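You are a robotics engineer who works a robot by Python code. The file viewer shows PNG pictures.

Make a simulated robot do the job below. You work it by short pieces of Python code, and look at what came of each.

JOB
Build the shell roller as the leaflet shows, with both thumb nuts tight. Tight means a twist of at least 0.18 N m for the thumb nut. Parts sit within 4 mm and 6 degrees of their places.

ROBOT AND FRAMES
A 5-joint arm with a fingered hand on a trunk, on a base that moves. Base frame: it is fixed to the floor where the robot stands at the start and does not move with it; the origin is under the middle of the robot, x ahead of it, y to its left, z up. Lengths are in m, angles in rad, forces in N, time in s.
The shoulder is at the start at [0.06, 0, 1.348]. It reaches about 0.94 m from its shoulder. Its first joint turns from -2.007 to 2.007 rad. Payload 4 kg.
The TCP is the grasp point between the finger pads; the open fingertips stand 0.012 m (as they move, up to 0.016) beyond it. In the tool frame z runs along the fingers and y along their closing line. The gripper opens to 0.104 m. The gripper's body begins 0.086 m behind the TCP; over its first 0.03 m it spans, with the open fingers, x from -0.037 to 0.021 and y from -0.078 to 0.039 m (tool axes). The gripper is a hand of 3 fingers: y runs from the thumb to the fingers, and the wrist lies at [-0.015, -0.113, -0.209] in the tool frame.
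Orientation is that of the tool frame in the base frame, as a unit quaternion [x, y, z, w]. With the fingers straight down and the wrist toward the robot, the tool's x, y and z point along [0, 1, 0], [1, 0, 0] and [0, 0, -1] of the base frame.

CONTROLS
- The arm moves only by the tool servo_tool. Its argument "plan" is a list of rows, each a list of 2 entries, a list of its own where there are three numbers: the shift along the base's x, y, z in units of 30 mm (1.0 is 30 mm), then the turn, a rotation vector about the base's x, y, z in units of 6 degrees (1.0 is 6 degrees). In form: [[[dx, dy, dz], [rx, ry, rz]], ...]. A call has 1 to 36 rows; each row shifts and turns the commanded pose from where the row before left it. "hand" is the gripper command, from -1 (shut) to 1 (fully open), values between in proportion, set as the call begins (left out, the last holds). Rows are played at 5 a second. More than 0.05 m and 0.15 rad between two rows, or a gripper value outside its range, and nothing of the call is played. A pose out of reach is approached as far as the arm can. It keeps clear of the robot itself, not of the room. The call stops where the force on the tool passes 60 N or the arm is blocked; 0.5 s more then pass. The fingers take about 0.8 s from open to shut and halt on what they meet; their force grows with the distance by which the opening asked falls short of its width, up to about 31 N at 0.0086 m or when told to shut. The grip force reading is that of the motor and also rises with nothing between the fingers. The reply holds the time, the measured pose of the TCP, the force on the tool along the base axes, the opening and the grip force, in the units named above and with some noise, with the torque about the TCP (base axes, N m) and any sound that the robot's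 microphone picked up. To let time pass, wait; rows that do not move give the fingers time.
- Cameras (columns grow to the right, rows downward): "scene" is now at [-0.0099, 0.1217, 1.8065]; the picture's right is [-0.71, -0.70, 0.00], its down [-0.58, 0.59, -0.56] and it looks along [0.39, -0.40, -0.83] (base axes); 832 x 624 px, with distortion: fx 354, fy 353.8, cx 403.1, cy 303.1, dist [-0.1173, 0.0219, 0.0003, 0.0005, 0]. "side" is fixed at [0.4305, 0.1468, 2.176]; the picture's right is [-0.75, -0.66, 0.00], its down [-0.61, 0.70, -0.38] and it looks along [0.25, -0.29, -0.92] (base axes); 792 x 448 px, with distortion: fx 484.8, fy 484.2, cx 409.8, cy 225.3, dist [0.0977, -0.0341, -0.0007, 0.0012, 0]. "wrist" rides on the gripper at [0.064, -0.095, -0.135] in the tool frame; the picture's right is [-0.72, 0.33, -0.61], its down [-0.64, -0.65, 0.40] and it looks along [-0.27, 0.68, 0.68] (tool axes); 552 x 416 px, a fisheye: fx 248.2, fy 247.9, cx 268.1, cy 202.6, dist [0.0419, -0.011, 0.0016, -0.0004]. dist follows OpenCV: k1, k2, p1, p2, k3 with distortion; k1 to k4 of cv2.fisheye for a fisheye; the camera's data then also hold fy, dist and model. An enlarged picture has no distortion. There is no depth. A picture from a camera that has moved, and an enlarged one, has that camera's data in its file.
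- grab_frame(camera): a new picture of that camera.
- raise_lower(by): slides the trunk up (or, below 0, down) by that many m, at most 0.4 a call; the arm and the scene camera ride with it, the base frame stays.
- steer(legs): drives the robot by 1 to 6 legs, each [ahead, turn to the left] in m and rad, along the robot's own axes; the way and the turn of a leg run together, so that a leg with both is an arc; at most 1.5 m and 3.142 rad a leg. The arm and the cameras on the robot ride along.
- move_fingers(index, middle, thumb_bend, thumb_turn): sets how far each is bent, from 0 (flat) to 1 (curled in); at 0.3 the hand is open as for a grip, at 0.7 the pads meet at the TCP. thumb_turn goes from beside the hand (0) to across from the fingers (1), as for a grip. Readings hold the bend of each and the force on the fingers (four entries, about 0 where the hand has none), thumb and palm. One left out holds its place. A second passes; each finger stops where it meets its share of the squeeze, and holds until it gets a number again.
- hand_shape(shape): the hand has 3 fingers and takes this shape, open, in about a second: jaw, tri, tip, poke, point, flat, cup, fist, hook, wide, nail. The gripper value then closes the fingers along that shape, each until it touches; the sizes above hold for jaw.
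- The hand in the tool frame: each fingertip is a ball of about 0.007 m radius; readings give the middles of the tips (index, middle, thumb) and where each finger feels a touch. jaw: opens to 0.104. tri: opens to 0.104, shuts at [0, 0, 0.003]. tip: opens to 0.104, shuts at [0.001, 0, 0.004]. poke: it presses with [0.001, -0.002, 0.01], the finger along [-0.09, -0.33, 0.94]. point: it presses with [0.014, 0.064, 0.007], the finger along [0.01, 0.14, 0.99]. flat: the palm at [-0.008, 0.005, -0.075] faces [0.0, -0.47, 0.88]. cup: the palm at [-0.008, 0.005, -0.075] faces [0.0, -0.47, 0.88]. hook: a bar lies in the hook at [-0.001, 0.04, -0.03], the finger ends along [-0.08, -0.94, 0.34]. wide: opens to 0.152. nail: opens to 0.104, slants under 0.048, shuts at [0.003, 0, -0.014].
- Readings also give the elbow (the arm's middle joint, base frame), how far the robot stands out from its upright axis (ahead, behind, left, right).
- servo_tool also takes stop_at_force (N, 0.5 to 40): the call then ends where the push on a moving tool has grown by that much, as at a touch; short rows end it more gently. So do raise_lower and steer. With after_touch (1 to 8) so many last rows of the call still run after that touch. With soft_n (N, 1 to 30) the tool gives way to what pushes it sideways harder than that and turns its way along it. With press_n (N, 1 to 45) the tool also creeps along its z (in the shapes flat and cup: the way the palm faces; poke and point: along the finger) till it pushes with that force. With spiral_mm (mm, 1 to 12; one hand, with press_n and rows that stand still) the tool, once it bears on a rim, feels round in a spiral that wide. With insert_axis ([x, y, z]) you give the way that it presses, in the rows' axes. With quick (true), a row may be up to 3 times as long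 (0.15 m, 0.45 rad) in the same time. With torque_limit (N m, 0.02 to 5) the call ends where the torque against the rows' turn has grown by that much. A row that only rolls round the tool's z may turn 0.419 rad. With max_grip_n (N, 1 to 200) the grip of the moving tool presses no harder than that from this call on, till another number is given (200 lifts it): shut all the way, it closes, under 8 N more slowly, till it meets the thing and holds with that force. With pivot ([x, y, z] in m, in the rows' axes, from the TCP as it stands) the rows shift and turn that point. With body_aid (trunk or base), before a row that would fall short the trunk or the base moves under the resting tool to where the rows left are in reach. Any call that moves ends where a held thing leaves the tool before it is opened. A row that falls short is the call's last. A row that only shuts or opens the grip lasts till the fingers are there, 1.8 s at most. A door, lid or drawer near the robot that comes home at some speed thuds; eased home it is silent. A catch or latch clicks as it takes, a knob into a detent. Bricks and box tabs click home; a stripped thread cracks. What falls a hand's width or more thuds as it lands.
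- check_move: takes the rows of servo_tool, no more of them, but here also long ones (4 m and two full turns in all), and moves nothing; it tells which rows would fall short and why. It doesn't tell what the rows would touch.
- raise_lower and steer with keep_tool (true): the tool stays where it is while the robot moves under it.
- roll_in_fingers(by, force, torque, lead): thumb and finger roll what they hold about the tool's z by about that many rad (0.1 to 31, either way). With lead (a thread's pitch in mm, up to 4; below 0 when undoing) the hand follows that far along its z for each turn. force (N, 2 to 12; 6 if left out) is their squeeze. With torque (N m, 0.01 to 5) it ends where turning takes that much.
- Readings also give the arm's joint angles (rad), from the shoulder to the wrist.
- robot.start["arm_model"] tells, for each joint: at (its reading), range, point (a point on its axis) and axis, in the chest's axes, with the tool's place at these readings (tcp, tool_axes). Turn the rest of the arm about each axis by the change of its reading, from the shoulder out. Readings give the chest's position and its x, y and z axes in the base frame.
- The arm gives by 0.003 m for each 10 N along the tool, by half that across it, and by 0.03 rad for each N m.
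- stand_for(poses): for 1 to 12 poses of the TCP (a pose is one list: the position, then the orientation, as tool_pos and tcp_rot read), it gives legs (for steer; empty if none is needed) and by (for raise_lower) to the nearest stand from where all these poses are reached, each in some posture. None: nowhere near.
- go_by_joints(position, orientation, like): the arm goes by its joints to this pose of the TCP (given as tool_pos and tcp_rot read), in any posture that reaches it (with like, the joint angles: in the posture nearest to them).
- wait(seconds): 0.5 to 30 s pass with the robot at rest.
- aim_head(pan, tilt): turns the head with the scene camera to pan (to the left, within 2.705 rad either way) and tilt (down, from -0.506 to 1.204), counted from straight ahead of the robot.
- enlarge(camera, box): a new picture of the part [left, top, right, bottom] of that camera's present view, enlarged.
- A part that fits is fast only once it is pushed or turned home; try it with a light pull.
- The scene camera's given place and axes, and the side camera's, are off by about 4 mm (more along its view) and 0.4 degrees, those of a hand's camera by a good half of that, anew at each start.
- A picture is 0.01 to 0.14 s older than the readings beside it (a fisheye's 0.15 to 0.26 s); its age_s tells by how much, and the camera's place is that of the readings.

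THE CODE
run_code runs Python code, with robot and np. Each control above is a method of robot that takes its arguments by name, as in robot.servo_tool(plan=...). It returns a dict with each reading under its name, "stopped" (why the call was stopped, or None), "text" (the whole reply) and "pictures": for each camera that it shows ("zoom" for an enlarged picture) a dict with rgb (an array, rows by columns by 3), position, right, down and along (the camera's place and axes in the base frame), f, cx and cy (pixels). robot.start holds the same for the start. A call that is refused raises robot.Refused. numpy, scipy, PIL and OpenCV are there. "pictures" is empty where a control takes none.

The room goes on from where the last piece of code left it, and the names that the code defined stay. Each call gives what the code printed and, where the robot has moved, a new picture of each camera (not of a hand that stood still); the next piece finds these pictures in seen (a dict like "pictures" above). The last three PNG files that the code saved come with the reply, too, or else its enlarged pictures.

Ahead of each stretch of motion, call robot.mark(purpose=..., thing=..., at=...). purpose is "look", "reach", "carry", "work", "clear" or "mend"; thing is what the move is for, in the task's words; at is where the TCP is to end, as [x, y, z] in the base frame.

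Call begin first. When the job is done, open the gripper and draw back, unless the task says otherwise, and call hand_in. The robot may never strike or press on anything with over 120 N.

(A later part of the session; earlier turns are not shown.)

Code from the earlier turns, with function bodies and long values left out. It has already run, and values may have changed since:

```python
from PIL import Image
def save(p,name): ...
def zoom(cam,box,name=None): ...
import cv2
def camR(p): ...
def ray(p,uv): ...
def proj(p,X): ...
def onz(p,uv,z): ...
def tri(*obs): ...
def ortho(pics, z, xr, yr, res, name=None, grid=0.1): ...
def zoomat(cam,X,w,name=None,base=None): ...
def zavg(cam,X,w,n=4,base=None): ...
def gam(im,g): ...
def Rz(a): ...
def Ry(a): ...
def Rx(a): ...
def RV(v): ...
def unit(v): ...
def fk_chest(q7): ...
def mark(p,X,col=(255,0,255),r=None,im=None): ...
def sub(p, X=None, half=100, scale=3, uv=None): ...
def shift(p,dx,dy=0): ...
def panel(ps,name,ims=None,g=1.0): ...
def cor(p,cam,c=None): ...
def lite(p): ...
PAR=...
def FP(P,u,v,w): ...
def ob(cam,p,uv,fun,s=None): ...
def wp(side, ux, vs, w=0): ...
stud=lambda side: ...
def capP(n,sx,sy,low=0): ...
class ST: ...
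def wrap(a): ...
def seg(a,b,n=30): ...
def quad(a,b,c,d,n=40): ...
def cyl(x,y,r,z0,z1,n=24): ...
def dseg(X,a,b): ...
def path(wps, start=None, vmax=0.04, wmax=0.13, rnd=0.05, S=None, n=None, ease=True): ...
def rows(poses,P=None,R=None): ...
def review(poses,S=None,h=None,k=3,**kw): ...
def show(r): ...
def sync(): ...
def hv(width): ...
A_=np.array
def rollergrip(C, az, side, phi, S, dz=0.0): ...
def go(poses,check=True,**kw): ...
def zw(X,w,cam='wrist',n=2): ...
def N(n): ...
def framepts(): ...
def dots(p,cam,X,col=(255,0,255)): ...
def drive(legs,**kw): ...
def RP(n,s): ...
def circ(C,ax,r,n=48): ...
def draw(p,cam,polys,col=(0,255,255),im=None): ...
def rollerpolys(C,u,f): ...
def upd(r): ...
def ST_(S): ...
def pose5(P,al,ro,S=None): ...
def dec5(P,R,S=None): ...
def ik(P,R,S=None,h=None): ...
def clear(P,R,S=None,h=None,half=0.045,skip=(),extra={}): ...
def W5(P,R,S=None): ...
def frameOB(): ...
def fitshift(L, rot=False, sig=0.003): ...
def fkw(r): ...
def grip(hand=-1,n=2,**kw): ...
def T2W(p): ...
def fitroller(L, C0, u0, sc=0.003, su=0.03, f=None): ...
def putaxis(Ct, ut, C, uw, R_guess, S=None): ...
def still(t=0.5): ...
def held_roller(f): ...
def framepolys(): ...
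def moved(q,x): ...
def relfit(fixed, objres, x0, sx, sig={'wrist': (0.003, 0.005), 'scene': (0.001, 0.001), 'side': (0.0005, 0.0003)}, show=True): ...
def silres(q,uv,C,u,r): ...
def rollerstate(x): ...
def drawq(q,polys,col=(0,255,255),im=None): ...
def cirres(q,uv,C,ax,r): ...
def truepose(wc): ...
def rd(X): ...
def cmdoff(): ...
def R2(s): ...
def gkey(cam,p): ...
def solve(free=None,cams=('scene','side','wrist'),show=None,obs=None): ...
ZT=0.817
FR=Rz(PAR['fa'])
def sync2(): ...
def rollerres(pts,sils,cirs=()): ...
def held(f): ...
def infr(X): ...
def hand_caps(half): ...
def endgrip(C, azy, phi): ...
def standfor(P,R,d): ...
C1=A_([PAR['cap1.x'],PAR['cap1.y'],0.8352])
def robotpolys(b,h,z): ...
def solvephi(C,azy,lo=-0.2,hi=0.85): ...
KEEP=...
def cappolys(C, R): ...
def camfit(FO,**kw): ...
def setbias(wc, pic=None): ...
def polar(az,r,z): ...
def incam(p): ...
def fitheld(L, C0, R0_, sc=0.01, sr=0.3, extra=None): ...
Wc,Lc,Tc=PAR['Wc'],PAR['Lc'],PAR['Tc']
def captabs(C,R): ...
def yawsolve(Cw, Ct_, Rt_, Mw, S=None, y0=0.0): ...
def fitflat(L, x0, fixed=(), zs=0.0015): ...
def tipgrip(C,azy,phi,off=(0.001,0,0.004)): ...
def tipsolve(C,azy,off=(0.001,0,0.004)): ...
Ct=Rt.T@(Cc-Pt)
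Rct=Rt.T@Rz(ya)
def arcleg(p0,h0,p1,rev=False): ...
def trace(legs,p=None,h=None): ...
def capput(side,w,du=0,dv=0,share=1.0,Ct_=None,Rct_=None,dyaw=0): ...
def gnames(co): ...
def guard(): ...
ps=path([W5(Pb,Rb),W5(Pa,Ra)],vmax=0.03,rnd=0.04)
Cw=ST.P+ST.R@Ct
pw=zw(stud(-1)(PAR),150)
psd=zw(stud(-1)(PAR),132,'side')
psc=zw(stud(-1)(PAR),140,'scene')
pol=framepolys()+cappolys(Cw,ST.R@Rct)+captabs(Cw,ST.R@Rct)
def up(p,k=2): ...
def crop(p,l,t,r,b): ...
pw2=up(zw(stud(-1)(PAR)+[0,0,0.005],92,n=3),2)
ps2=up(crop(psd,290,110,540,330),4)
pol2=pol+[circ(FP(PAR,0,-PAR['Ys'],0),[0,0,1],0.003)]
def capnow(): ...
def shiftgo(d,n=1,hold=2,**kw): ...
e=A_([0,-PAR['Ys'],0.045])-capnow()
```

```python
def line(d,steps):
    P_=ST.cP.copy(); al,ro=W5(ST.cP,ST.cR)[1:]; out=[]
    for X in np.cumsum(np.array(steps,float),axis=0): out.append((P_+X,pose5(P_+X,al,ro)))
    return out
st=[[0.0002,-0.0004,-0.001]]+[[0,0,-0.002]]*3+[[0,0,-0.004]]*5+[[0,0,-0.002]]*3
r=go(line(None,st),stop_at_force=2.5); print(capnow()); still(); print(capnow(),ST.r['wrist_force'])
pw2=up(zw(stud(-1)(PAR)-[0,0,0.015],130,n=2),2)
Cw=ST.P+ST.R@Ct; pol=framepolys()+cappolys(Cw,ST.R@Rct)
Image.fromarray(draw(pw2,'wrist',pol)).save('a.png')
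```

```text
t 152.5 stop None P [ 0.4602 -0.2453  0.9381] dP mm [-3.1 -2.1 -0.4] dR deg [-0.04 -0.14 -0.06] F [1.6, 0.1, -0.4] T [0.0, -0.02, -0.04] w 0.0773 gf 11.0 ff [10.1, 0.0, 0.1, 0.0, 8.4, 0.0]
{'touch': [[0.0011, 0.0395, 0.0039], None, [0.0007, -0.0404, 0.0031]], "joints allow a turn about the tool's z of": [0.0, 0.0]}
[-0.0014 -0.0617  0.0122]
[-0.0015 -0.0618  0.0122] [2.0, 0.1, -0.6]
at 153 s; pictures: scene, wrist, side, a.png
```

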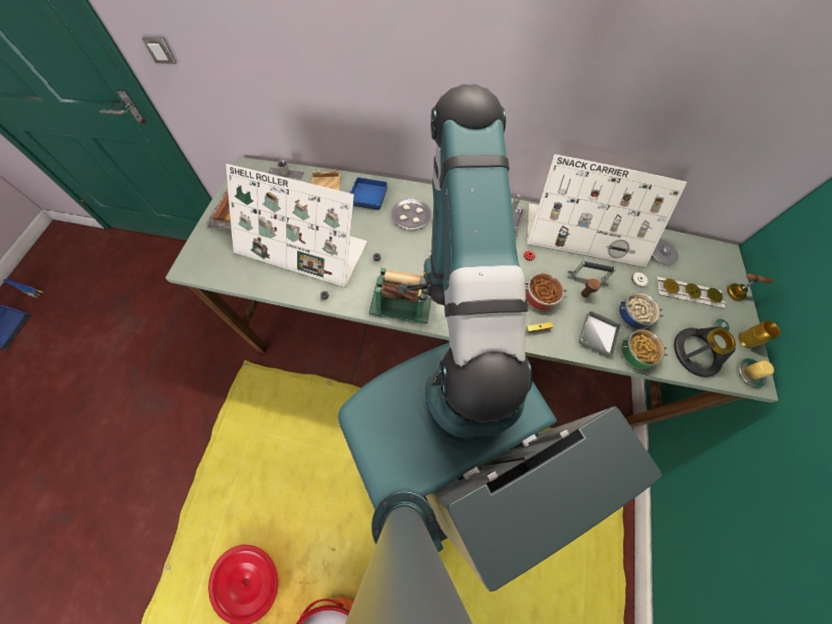

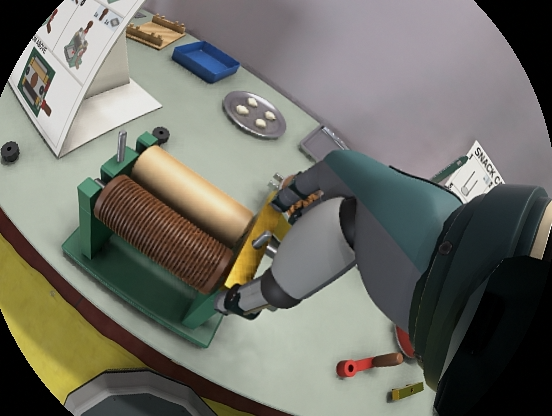

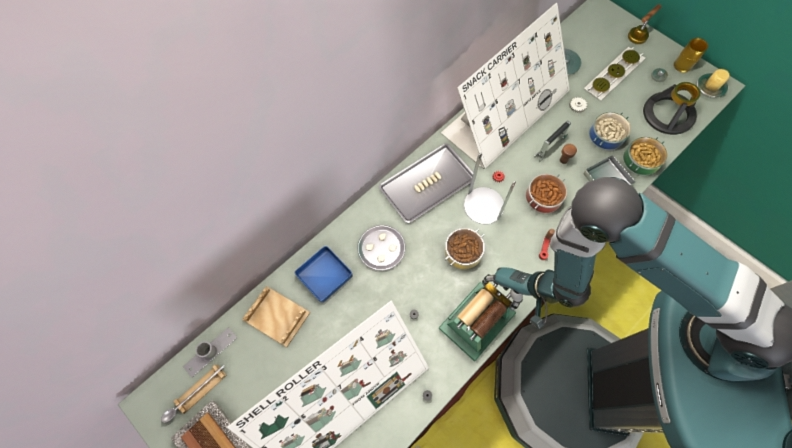

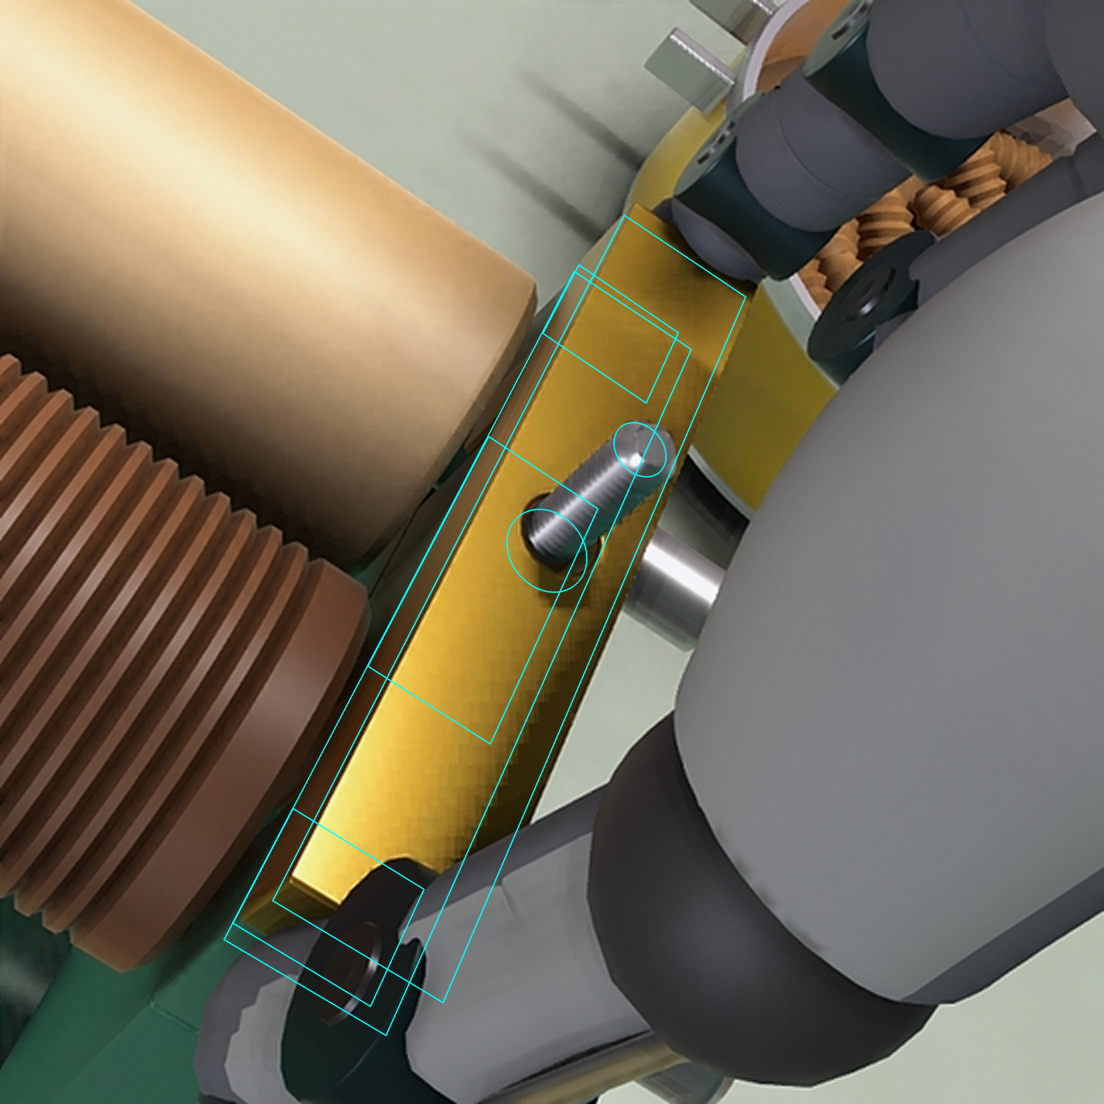

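```python
print(C1,PAR['cap1.a'])
C1t=A_([PAR['cap1.x'],PAR['cap1.y'],ZT+0.0226]); az1=PAR['cap1.a']-np.pi/2
Pg,Rg,phi=tipsolve(C1t-[0,0,0.0065],az1,off=(-0.0002,-0.0005,0.0035)); print(Pg,np.degrees(phi),dec5(Pg,Rg),ik(Pg,Rg)[0],ik(Pg,Rg)[3]); print(clear(Pg,Rg,half=0.055)[:5])
# predicted in-hand pose and put on the left wall
Rc1w=Rz(az1)@np.array([[0,-1,0],[1,0,0],[0,0,1.]])
Ct2=Rg.T@(C1t-Pg); Rct2=Rg.T@Rc1w; print(Ct2,Rct2)
Pl,Rl,tl=capput(1,0.012,Ct_=Ct2,Rct_=Rct2); print(Pl,np.degrees(tl),dec5(Pl,Rl),ik(Pl,Rl)[3],clear(Pl,Rl,half=0.05)[:4])
sync2(); 
Ph=Pg-Rg[:,2]*0.035
wps=[(ST.cP+[0,0,0.05],)+W5(ST.cP,ST.cR)[1:],W5(*tipsolve(A_([0.42,-0.47,0.99]),az1+0.45)[:2]),(Pg-Rg[:,2]*0.09,)+W5(Pg,Rg)[1:],(Ph,)+W5(Pg,Rg)[1:]]
ps=path(wps,vmax=0.04); review(ps); print(robot.check_move(plan=rows(ps))['text'])
```

```text
[ 0.4263 -0.605   0.8352] 0.31090792162374026
[ 0.4252 -0.6059  0.8364] 24.153890885763893 (np.float64(-0.7622316222187068), np.float64(2.387053258670225), np.float64(0.6406710417195767), np.float64(9.23693433992526e-20)) [ 1.3539  1.3958  2.052  -1.0607  0.6407] 0.4239248298660083
[(0.002, 'table', 'f2t'), (0.035, 'pots', 'f1t'), (0.047, 'crankh', 'thumb'), (0.137, 'plunger', 'f1'), (0.173, 'handle', 'f1t')]
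[ 0.0025 -0.0005 -0.0024] [[ 0.9124  0.      0.4092]
 [ 0.     -1.      0.    ]
 [ 0.4092 -0.     -0.9124]]
[ 0.4666 -0.1222  0.9387] 0.14407413485810455 (np.float64(0.4632631193747465), np.float64(2.3857898018654584), np.float64(0.6434641980314136), np.float64(-3.1072228001084807e-13)) 0.35762606775130873 [(0.002, 'frame', 'f2t'), (0.101, 'leaflet', 'f1t'), (0.105, 'table', 'f2t'), (0.154, 'pots', 'f2')]
16 rows; clear [(0.007, 'frame', 'f2t', 0), (0.034, 'table', 'f2t', 15), (0.05, 'pots', 'f1t', 15)]
 q min [ 0.39  0.85  2.16 -1.08  0.29  0.26] max [ 1.41  1.3   2.6  -0.9   0.64  0.39]
would fall short: row 6, 7, 8 (row 6: joint 3 at its end (1 is at the shoulder); short by 0.033 m and 0.122 rad; another posture of the arm reaches the last pose; with body_aid the robot looks for a place from which the rows are in reach)
fingertips at the last pose, as now bent (base frame): [[0.426, -0.652, 0.865], [0.38, -0.618, 0.919], [0.402, -0.566, 0.866]]
at 153 s; pictures: scene, wrist, side
```

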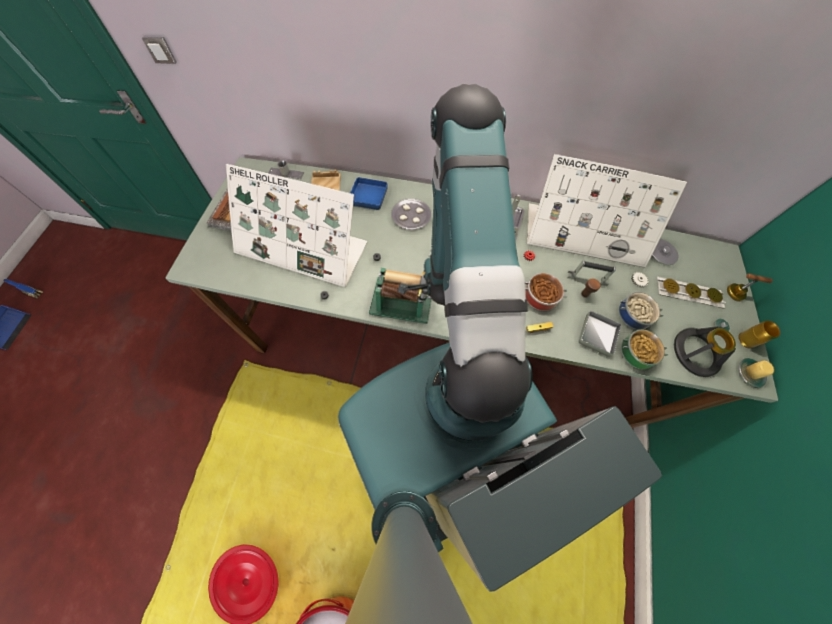

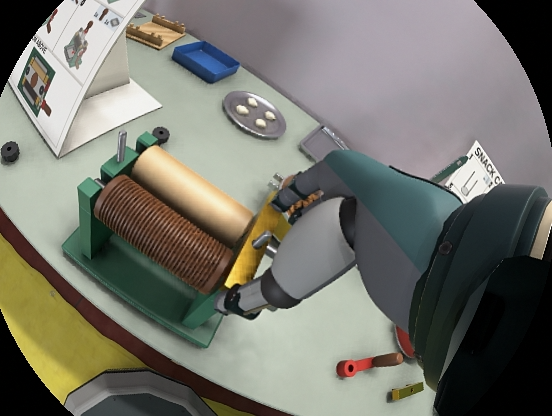

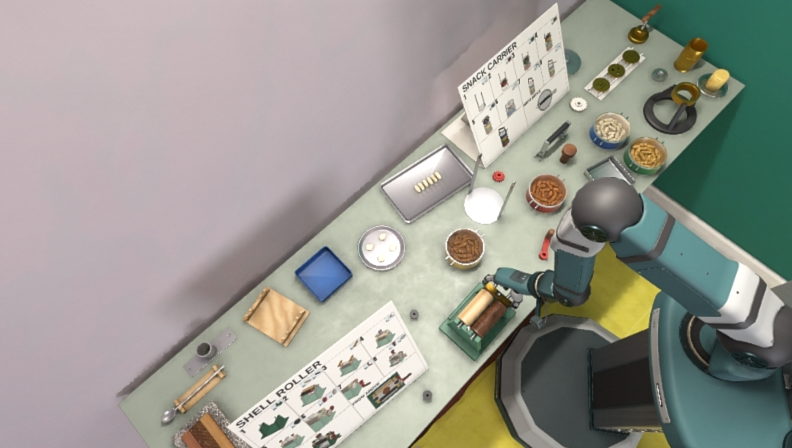

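```python
a5=W5(ST.cP,ST.cR)[1:]; g5=W5(Pg,Rg)[1:]
Ph=Pg+[0,0,0.03]
wps=[(ST.cP+[0,0,0.055],)+a5,(A_([0.475,-0.44,0.985]),(a5[0]+g5[0])/2,(a5[1]+g5[1])/2),(Pg+[0,0,0.085],)+g5,(Ph,)+g5]
ps=path(wps,vmax=0.04); review(ps); t=robot.check_move(plan=rows(ps))['text']; print(t)
if 'every row' in t:
    robot.mark(purpose='clear',thing='first bearing cap',at=(ST.cP+[0,0,0.055]).tolist())
    r=grip(0.95,2); still(); 
    pw2=up(zw(stud(-1)(PAR)-[0,0,0.015],130,n=2),2)
    Cw=FP(PAR,0,-PAR['Ys'],Tc); pol=framepolys()+cappolys(Cw,Rz(PAR['fa'])@np.array([[0,-1,0],[1,0,0],[0,0,1.]]))
    Image.fromarray(draw(pw2,'wrist',pol)).save('a.png')
```

```text
15 rows; clear [(0.007, 'frame', 'f2t', 0), (0.032, 'table', 'f2t', 14), (0.034, 'pots', 'f1t', 13)]
 q min [ 0.39  0.84  2.13 -1.05  0.29  0.29] max [ 1.35  1.31  2.52 -0.89  0.64  0.4 ]
every row is in reach
fingertips at the last pose, as now bent (base frame): [[0.44, -0.647, 0.863], [0.394, -0.614, 0.917], [0.414, -0.562, 0.863]]
t 154.5 stop None P [ 0.4598 -0.2454  0.9379] dP mm [-1.  -1.4 -0.2] dR deg [0.   0.16 0.01] F [0.0, -0.9, -1.1] T [-0.03, 0.0, -0.02] w 0.099 gf 0.2 ff [0.0, 0.0, 0.1, 0.0, 0.0, 0.0]
{'mean force': [0.29, -0.17, -0.27], "joints allow a turn about the tool's z of": [0.0, 0.0]}
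tips [[-0.0002, 0.0559, 0.0025], [-0.0089, -0.0042, -0.047], [0.0005, -0.0592, 0.0013]] bend [0.31, 0.93, 0.32, 0.97]
at 155 s; pictures: scene, wrist, side, a.png
```

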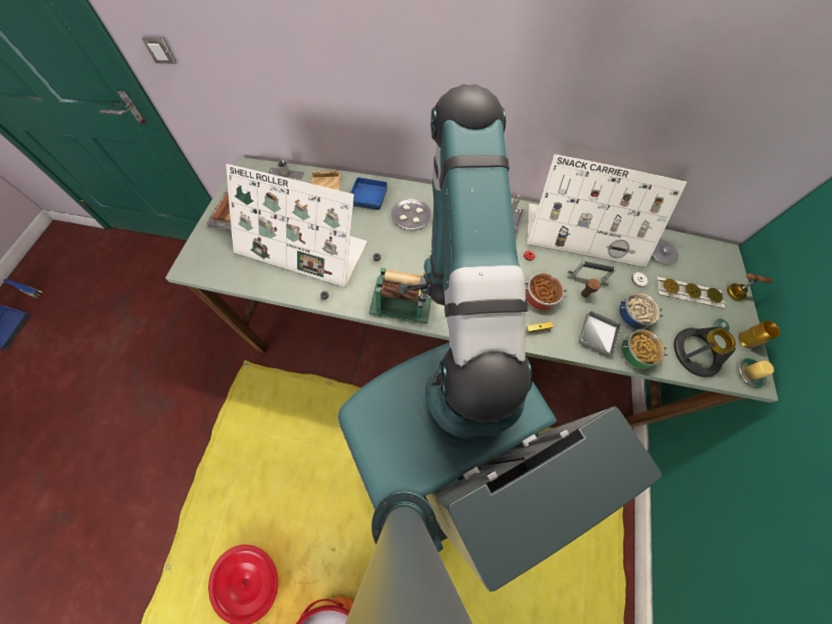

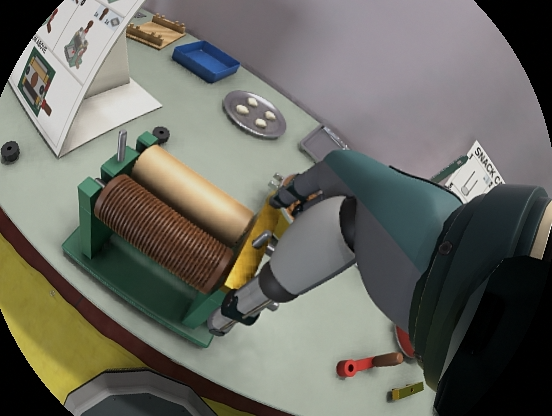

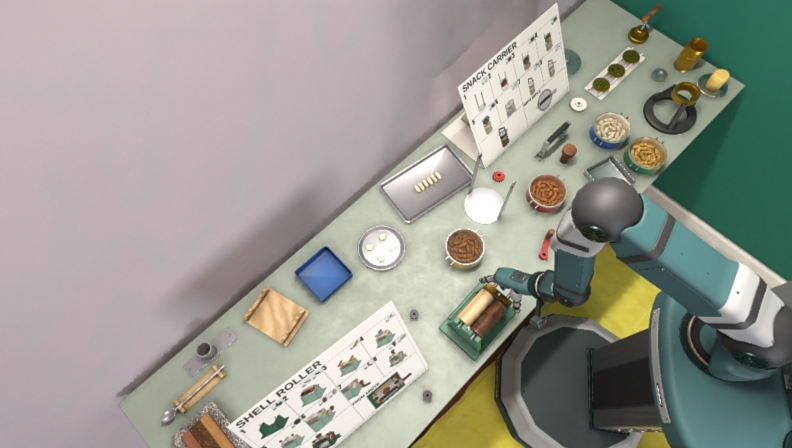

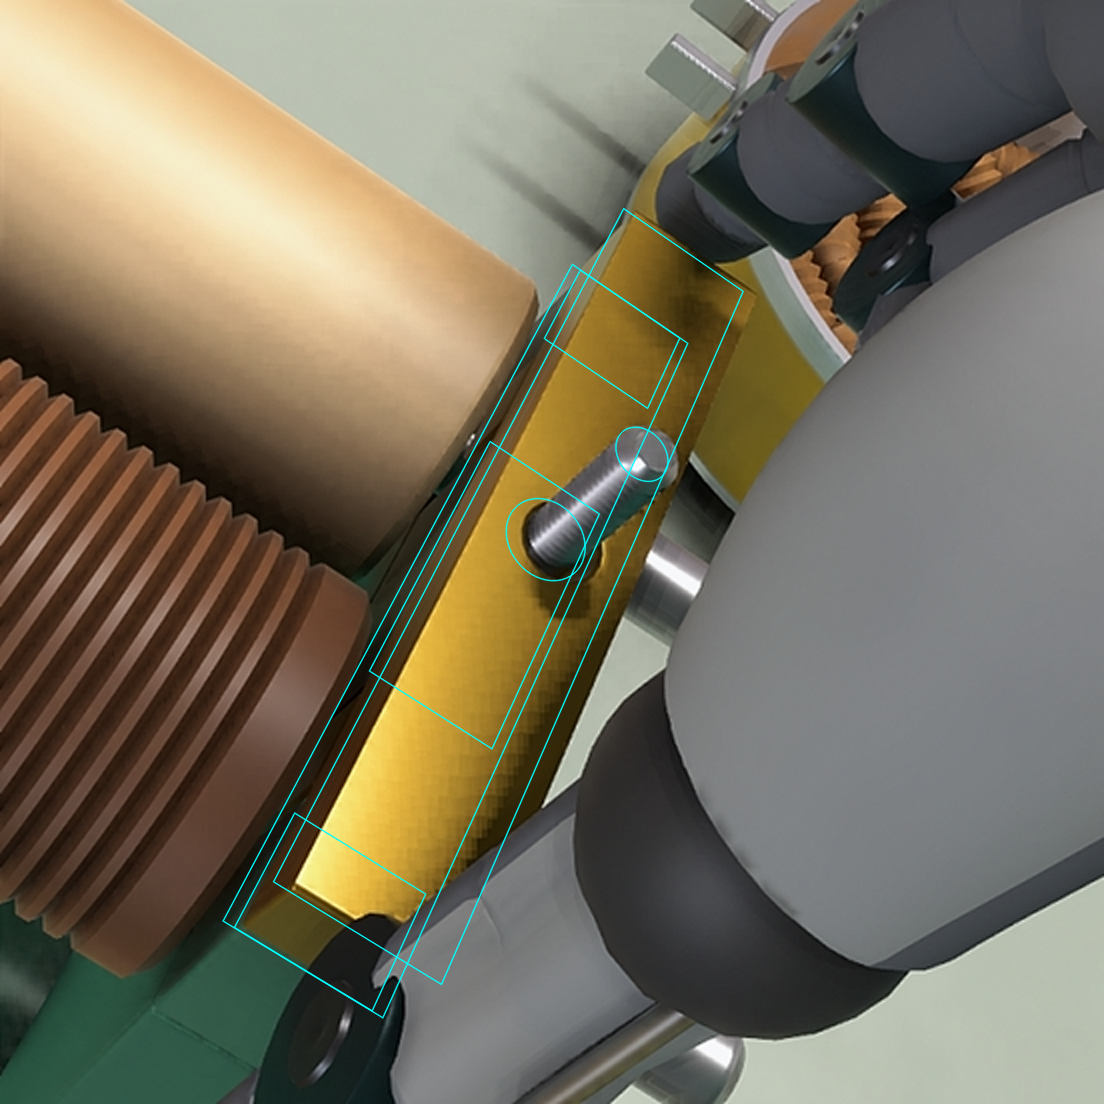

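```python
robot.mark(purpose='reach',thing='second bearing cap',at=Pg.tolist())
r=go(ps+[ps[-1]]*2); still()
pw2=up(zw(C1t,150,n=2),2); pol=cappolys(C1t,Rc1w)+captabs(C1t,Rc1w)
Image.fromarray(draw(pw2,'wrist',pol)).save('a.png')
Mc=Rz(PAR['fa'])@np.array([[0,-1,0],[1,0,0],[0,0,1.]])
Cw=FP(PAR,0,-PAR['Ys'],Tc); pol=framepolys()+cappolys(Cw,Mc)
psd=up(crop(zw(Cw,132,'side'),270,110,520,330),4); psc=up(crop(zw(Cw,139,'scene'),290,200,540,420),4)
panel([psd,psc],'b.png',[draw(psd,'side',pol),draw(psc,'scene',pol)]);panel([psd,psc],'c.png'); None
```

```text
t 158.5 stop None P [ 0.4252 -0.6049  0.8667] dP mm [-0.   1.   0.3] dR deg [ 0.23 -0.11 -0.12] F [0.4, -0.4, -0.6] T [0.02, 0.0, 0.0] w 0.099 gf 0.1 ff [0.0, 0.1, 0.0, 0.1, 0.1, 0.0]
{'mean force': [0.38, -0.26, 0.09], "joints allow a turn about the tool's z of": [0.0, 0.0]}
at 159 s; pictures: scene, wrist, side, a.png, b.png, c.png
```

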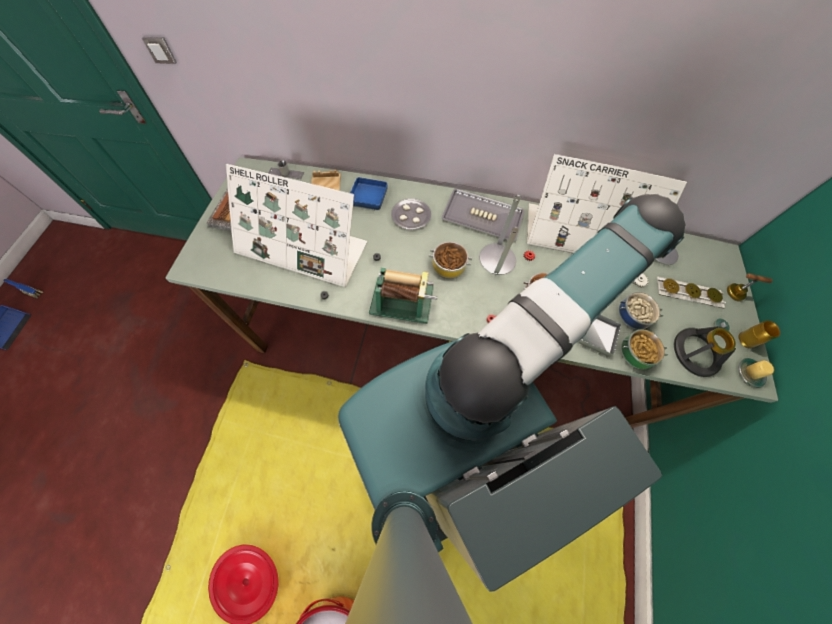

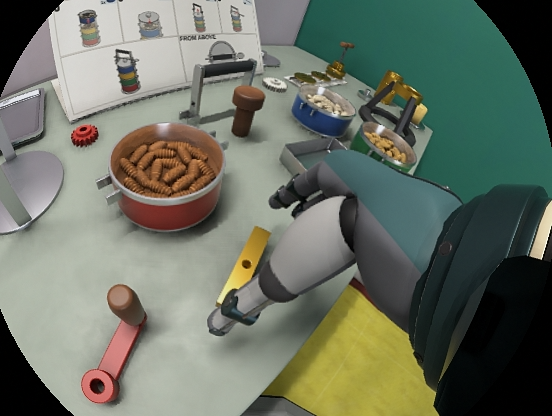

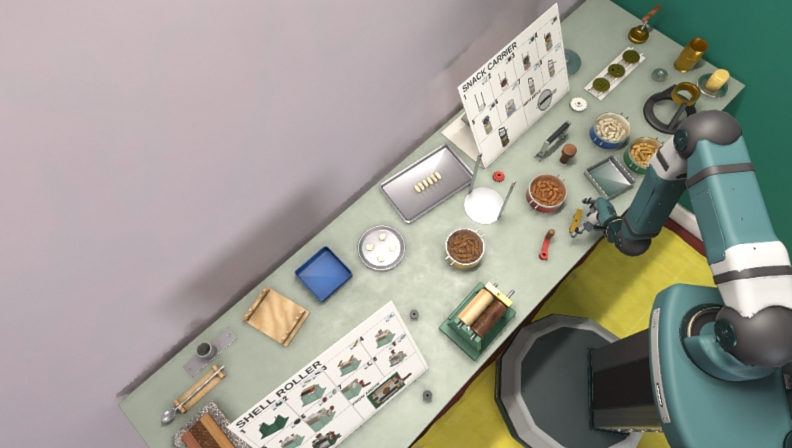

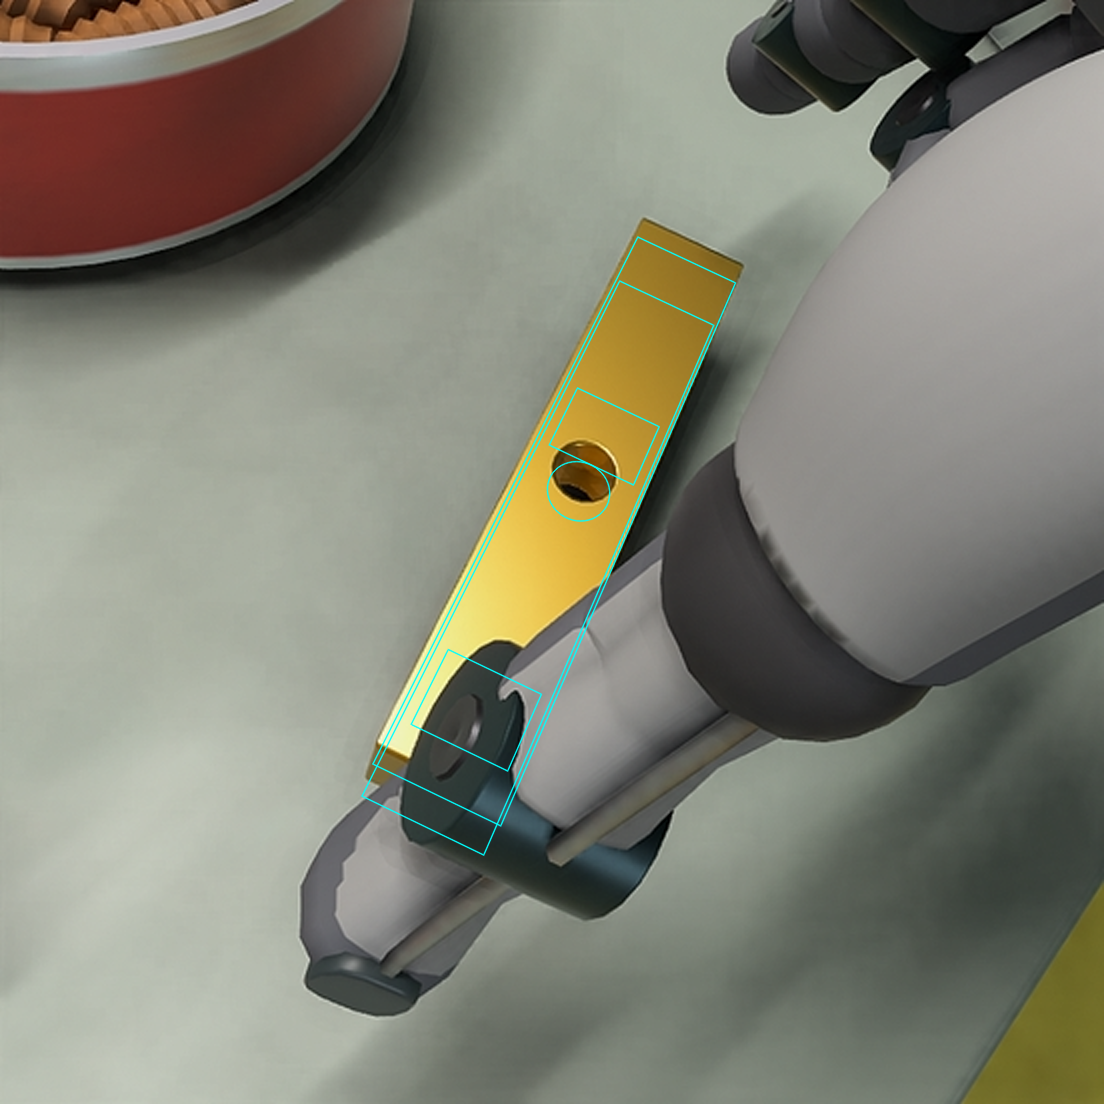

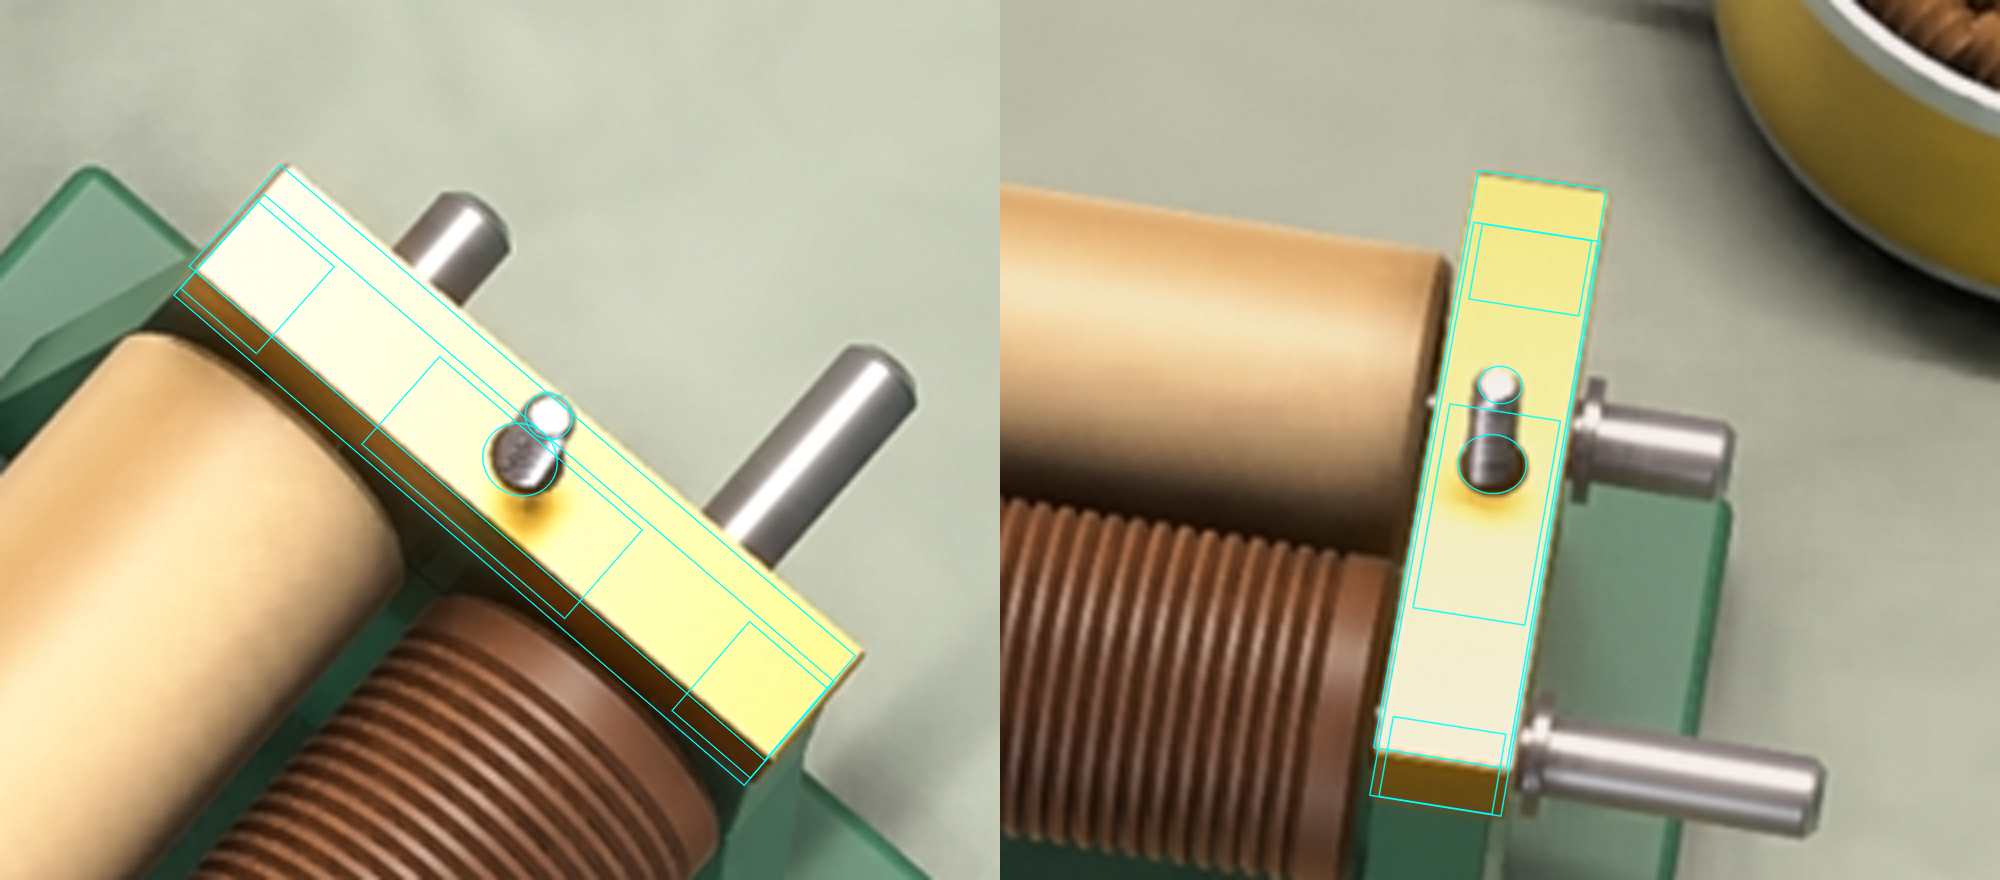

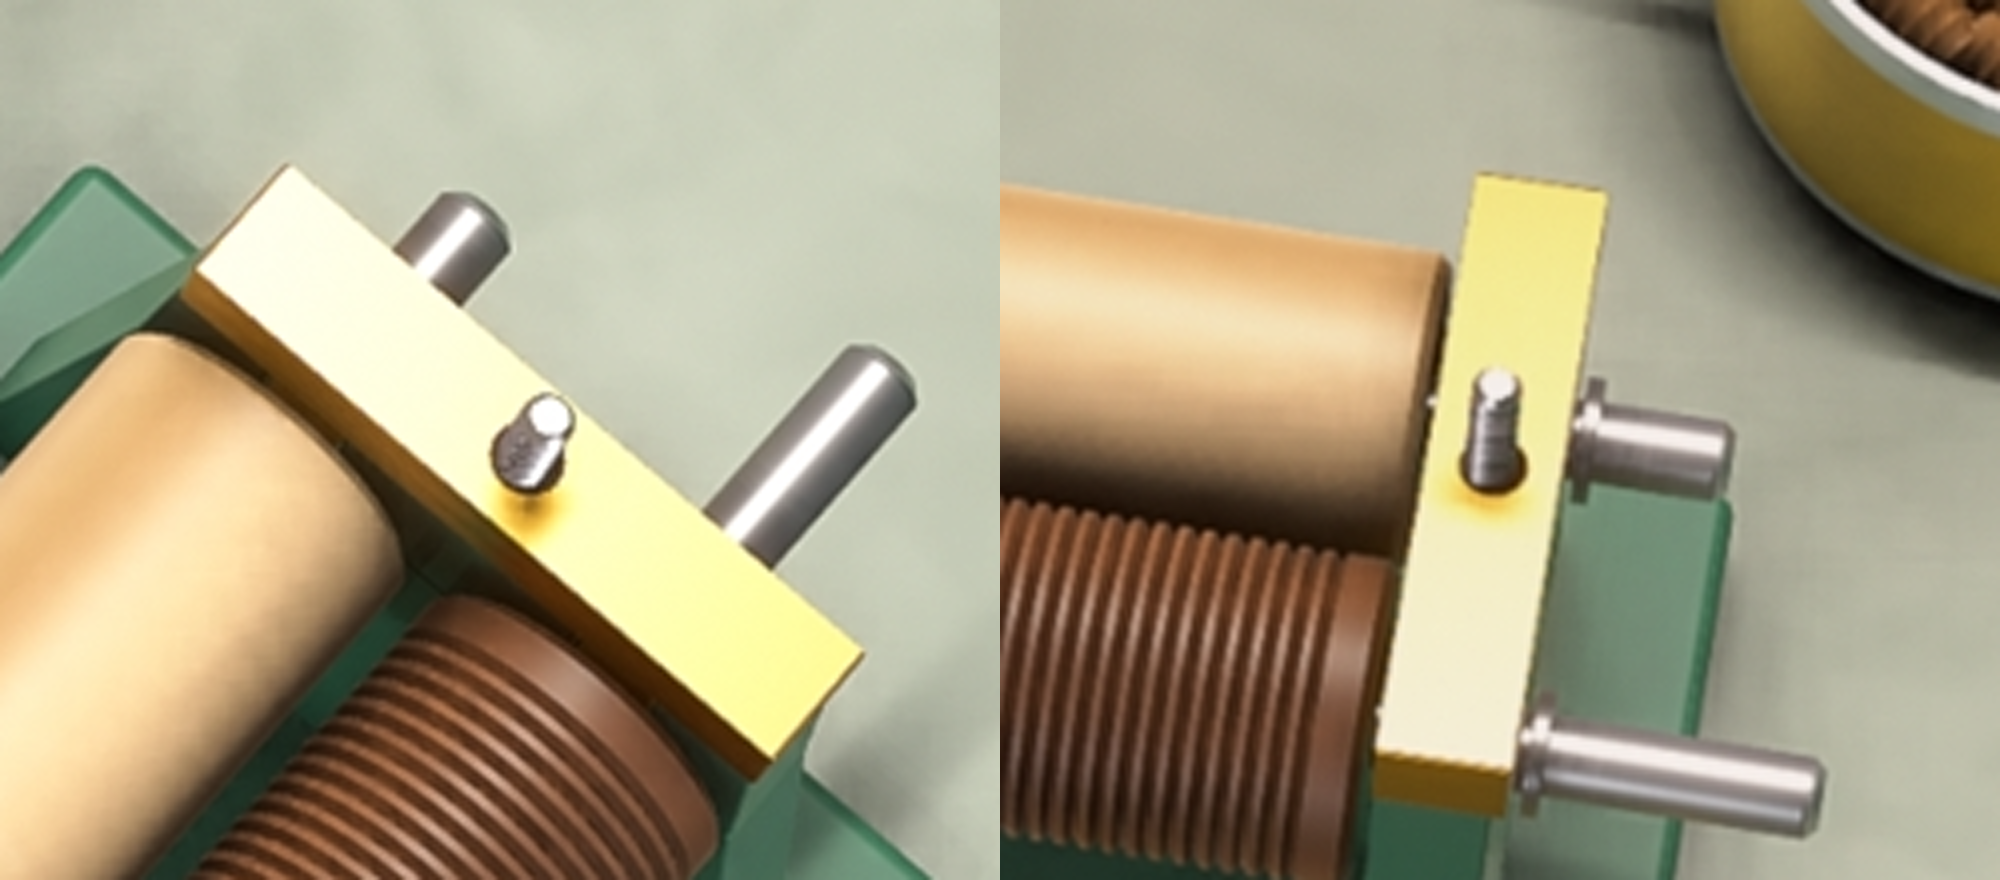

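```python
pol=cappolys(C1t,Rc1w)+captabs(C1t,Rc1w)
tips=np.array(ST.r['fingertips'])@ST.R.T+ST.P
psd=zw(C1t,132,'side',n=3); psd2=up(crop(psd,250,80,600,380),3)
dirs=unit(tips[0]-psd['position'])
Image.fromarray(draw(psd2,'side',pol+[circ(t,dirs,0.007) for t in tips[[0,2]]])).save('a.png')
pk=up(zw(N('ck'),110),1); pr=up(zw(N('rg'),70),1)
panel([pk,pr],'b.png',[draw(pk,'wrist',[circ(N('ck'),[0,0,1],0.00525),circ(N('ck'),[0,0,1],0.011)]),draw(pr,'wrist',[circ(N('rg'),[0,0,1],0.00525),circ(N('rg'),[0,0,1],0.011)])])
KEEP['pl2']=zw(A_([0.574,-0.766,0.86]),90); KEEP['wg2']=zw(A_([0.657,-0.962,0.83]),70); KEEP['tr2']=zw(A_([0.437,-0.79,0.83]),100); KEEP['ck2']=zw(A_([0.447,-0.485,0.84]),150); KEEP['rg2']=pr
panel([KEEP['pl2'],KEEP['wg2'],KEEP['ck2']],'c.png'); None
```

```text
at 159 s; pictures: a.png, b.png, c.png
```

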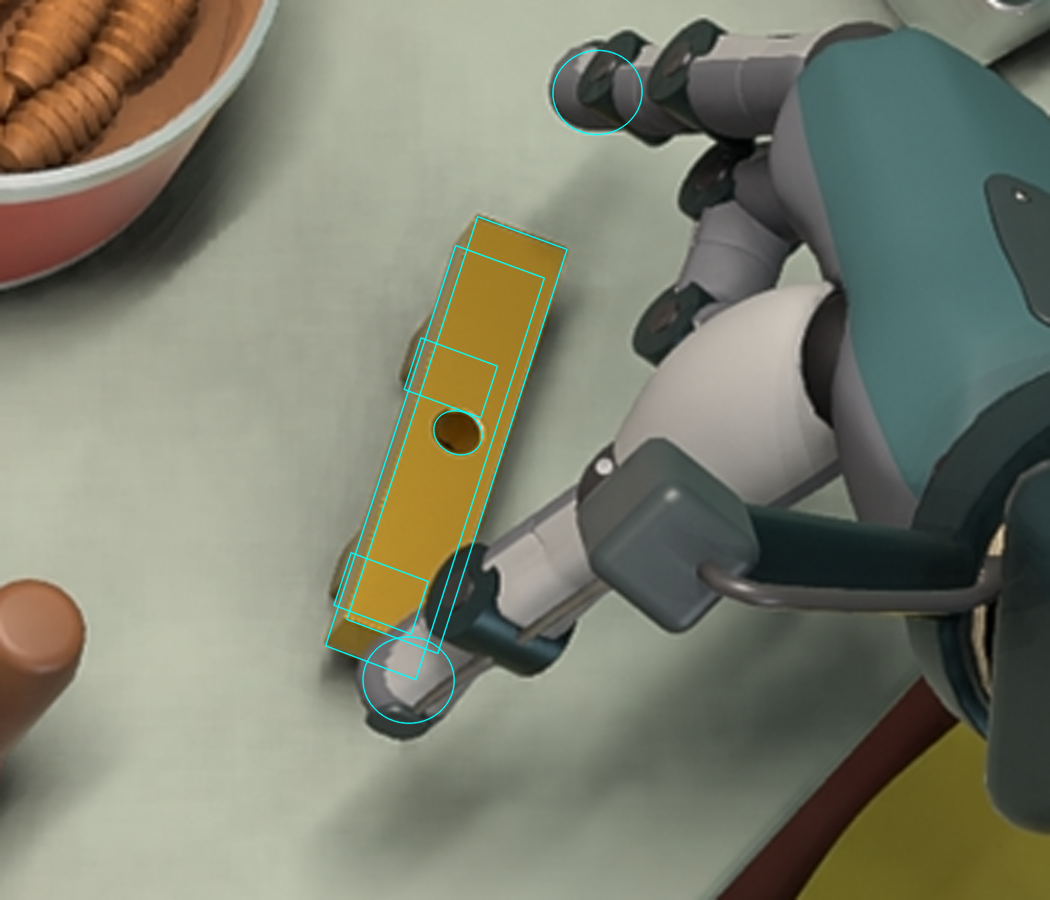

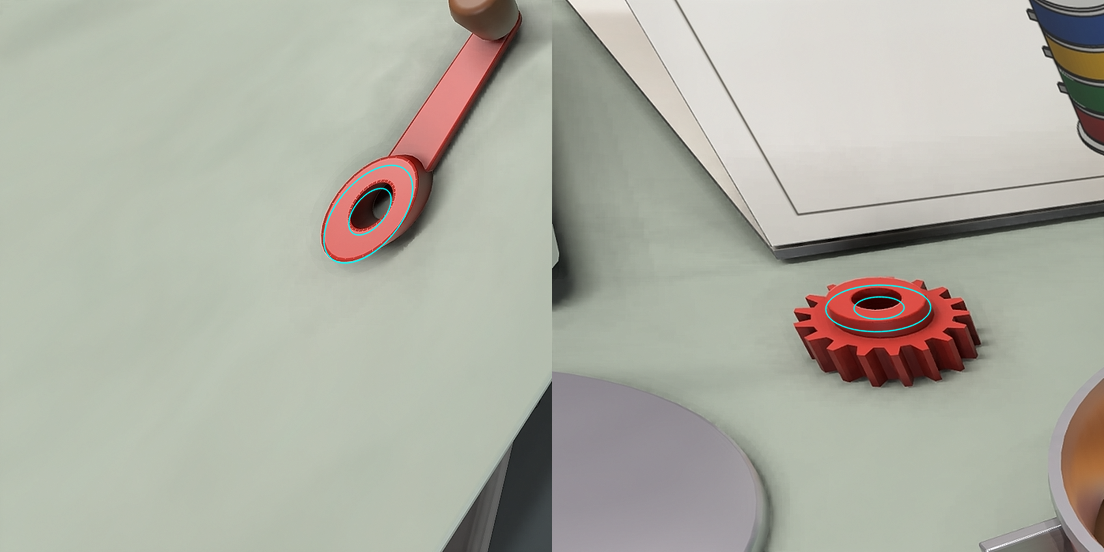

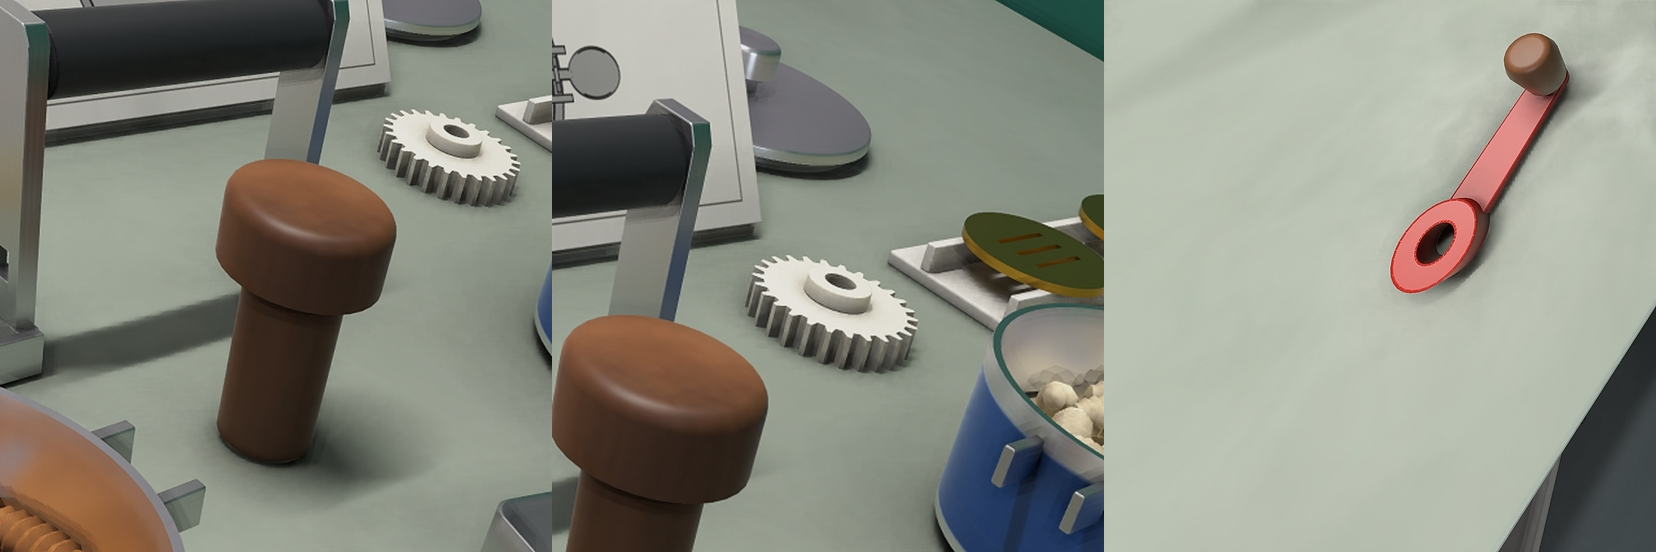

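```python
d=Pg-ST.P; d[:2]*=0.7
r=go(line(None,[d*0.4,d*0.35,d*0.2,d*0.05,d*0]),hand=0.8); print((ST.P-Pg)*1000)
r=grip(-1,2,max_grip_n=11); print(r['touch']); print((ST.P-Pg)*1000)
still(); pw2=up(zw(C1t,150,n=2),2); pol=cappolys(C1t,Rc1w)
Image.fromarray(draw(pw2,'wrist',pol)).save('a.png')
psd=zw(C1t,132,'side',n=3); psd2=up(crop(psd,250,80,600,380),3); tips=np.array(ST.r['fingertips'])@ST.R.T+ST.P
Image.fromarray(draw(psd2,'side',pol+[circ(t,dirs,0.007) for t in tips[[0,2]]])).save('b.png')
print((tips[[0,2]]-C1t)@Rc1w*1000, ST.r['finger forces'],ST.r['wrist_force'])
```

```text
t 160.1 stop None P [ 0.4251 -0.6065  0.8364] dP mm [-0.2 -0.   0.6] dR deg [ 0.21 -0.09 -0.07] F [-0.2, -0.2, -0.5] T [0.01, 0.0, 0.0] w 0.0953 gf 0.1 ff [0.1, 0.0, 0.1, 0.0, 0.1, 0.0]
{"joints allow a turn about the tool's z of": [0.0, 0.0]}
[-0.1496 -0.6388  0.0246]
t 161.2 stop None P [ 0.4249 -0.6061  0.8368] dP mm [-0.4  0.4  1. ] dR deg [ 0.21 -0.09 -0.07] F [-0.3, -0.1, 0.9] T [-0.03, 0.0, -0.01] w 0.0903 gf 11.3 ff [6.1, 0.1, 0.1, 0.0, 7.2, 0.0]
{'mean force': [0.12, 0.14, 0.52], 'touch': [[0.0011, 0.0396, -0.0079], None, [0.0003, -0.0399, 0.0005]], "joints allow a turn about the tool's z of": [0.0, 0.0]}
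tips [[0.0, 0.0463, 0.0063], [-0.0086, -0.004, -0.0505], [0.0002, -0.0455, 0.0043]] bend [0.37, 0.95, 0.38, 0.99]
[[0.0011, 0.0396, -0.0079], None, [0.0003, -0.0399, 0.0005]]
[-0.3496 -0.2388  0.4246]
[[  1.2628 -45.3027  -9.1044]
 [  0.9647  42.8894  -6.2893]] [6.9, 0.0, 0.0, 0.1, 7.1, 0.1] [0.0, 1.5, -1.2]
at 162 s; pictures: scene, wrist, side, a.png, b.png
```

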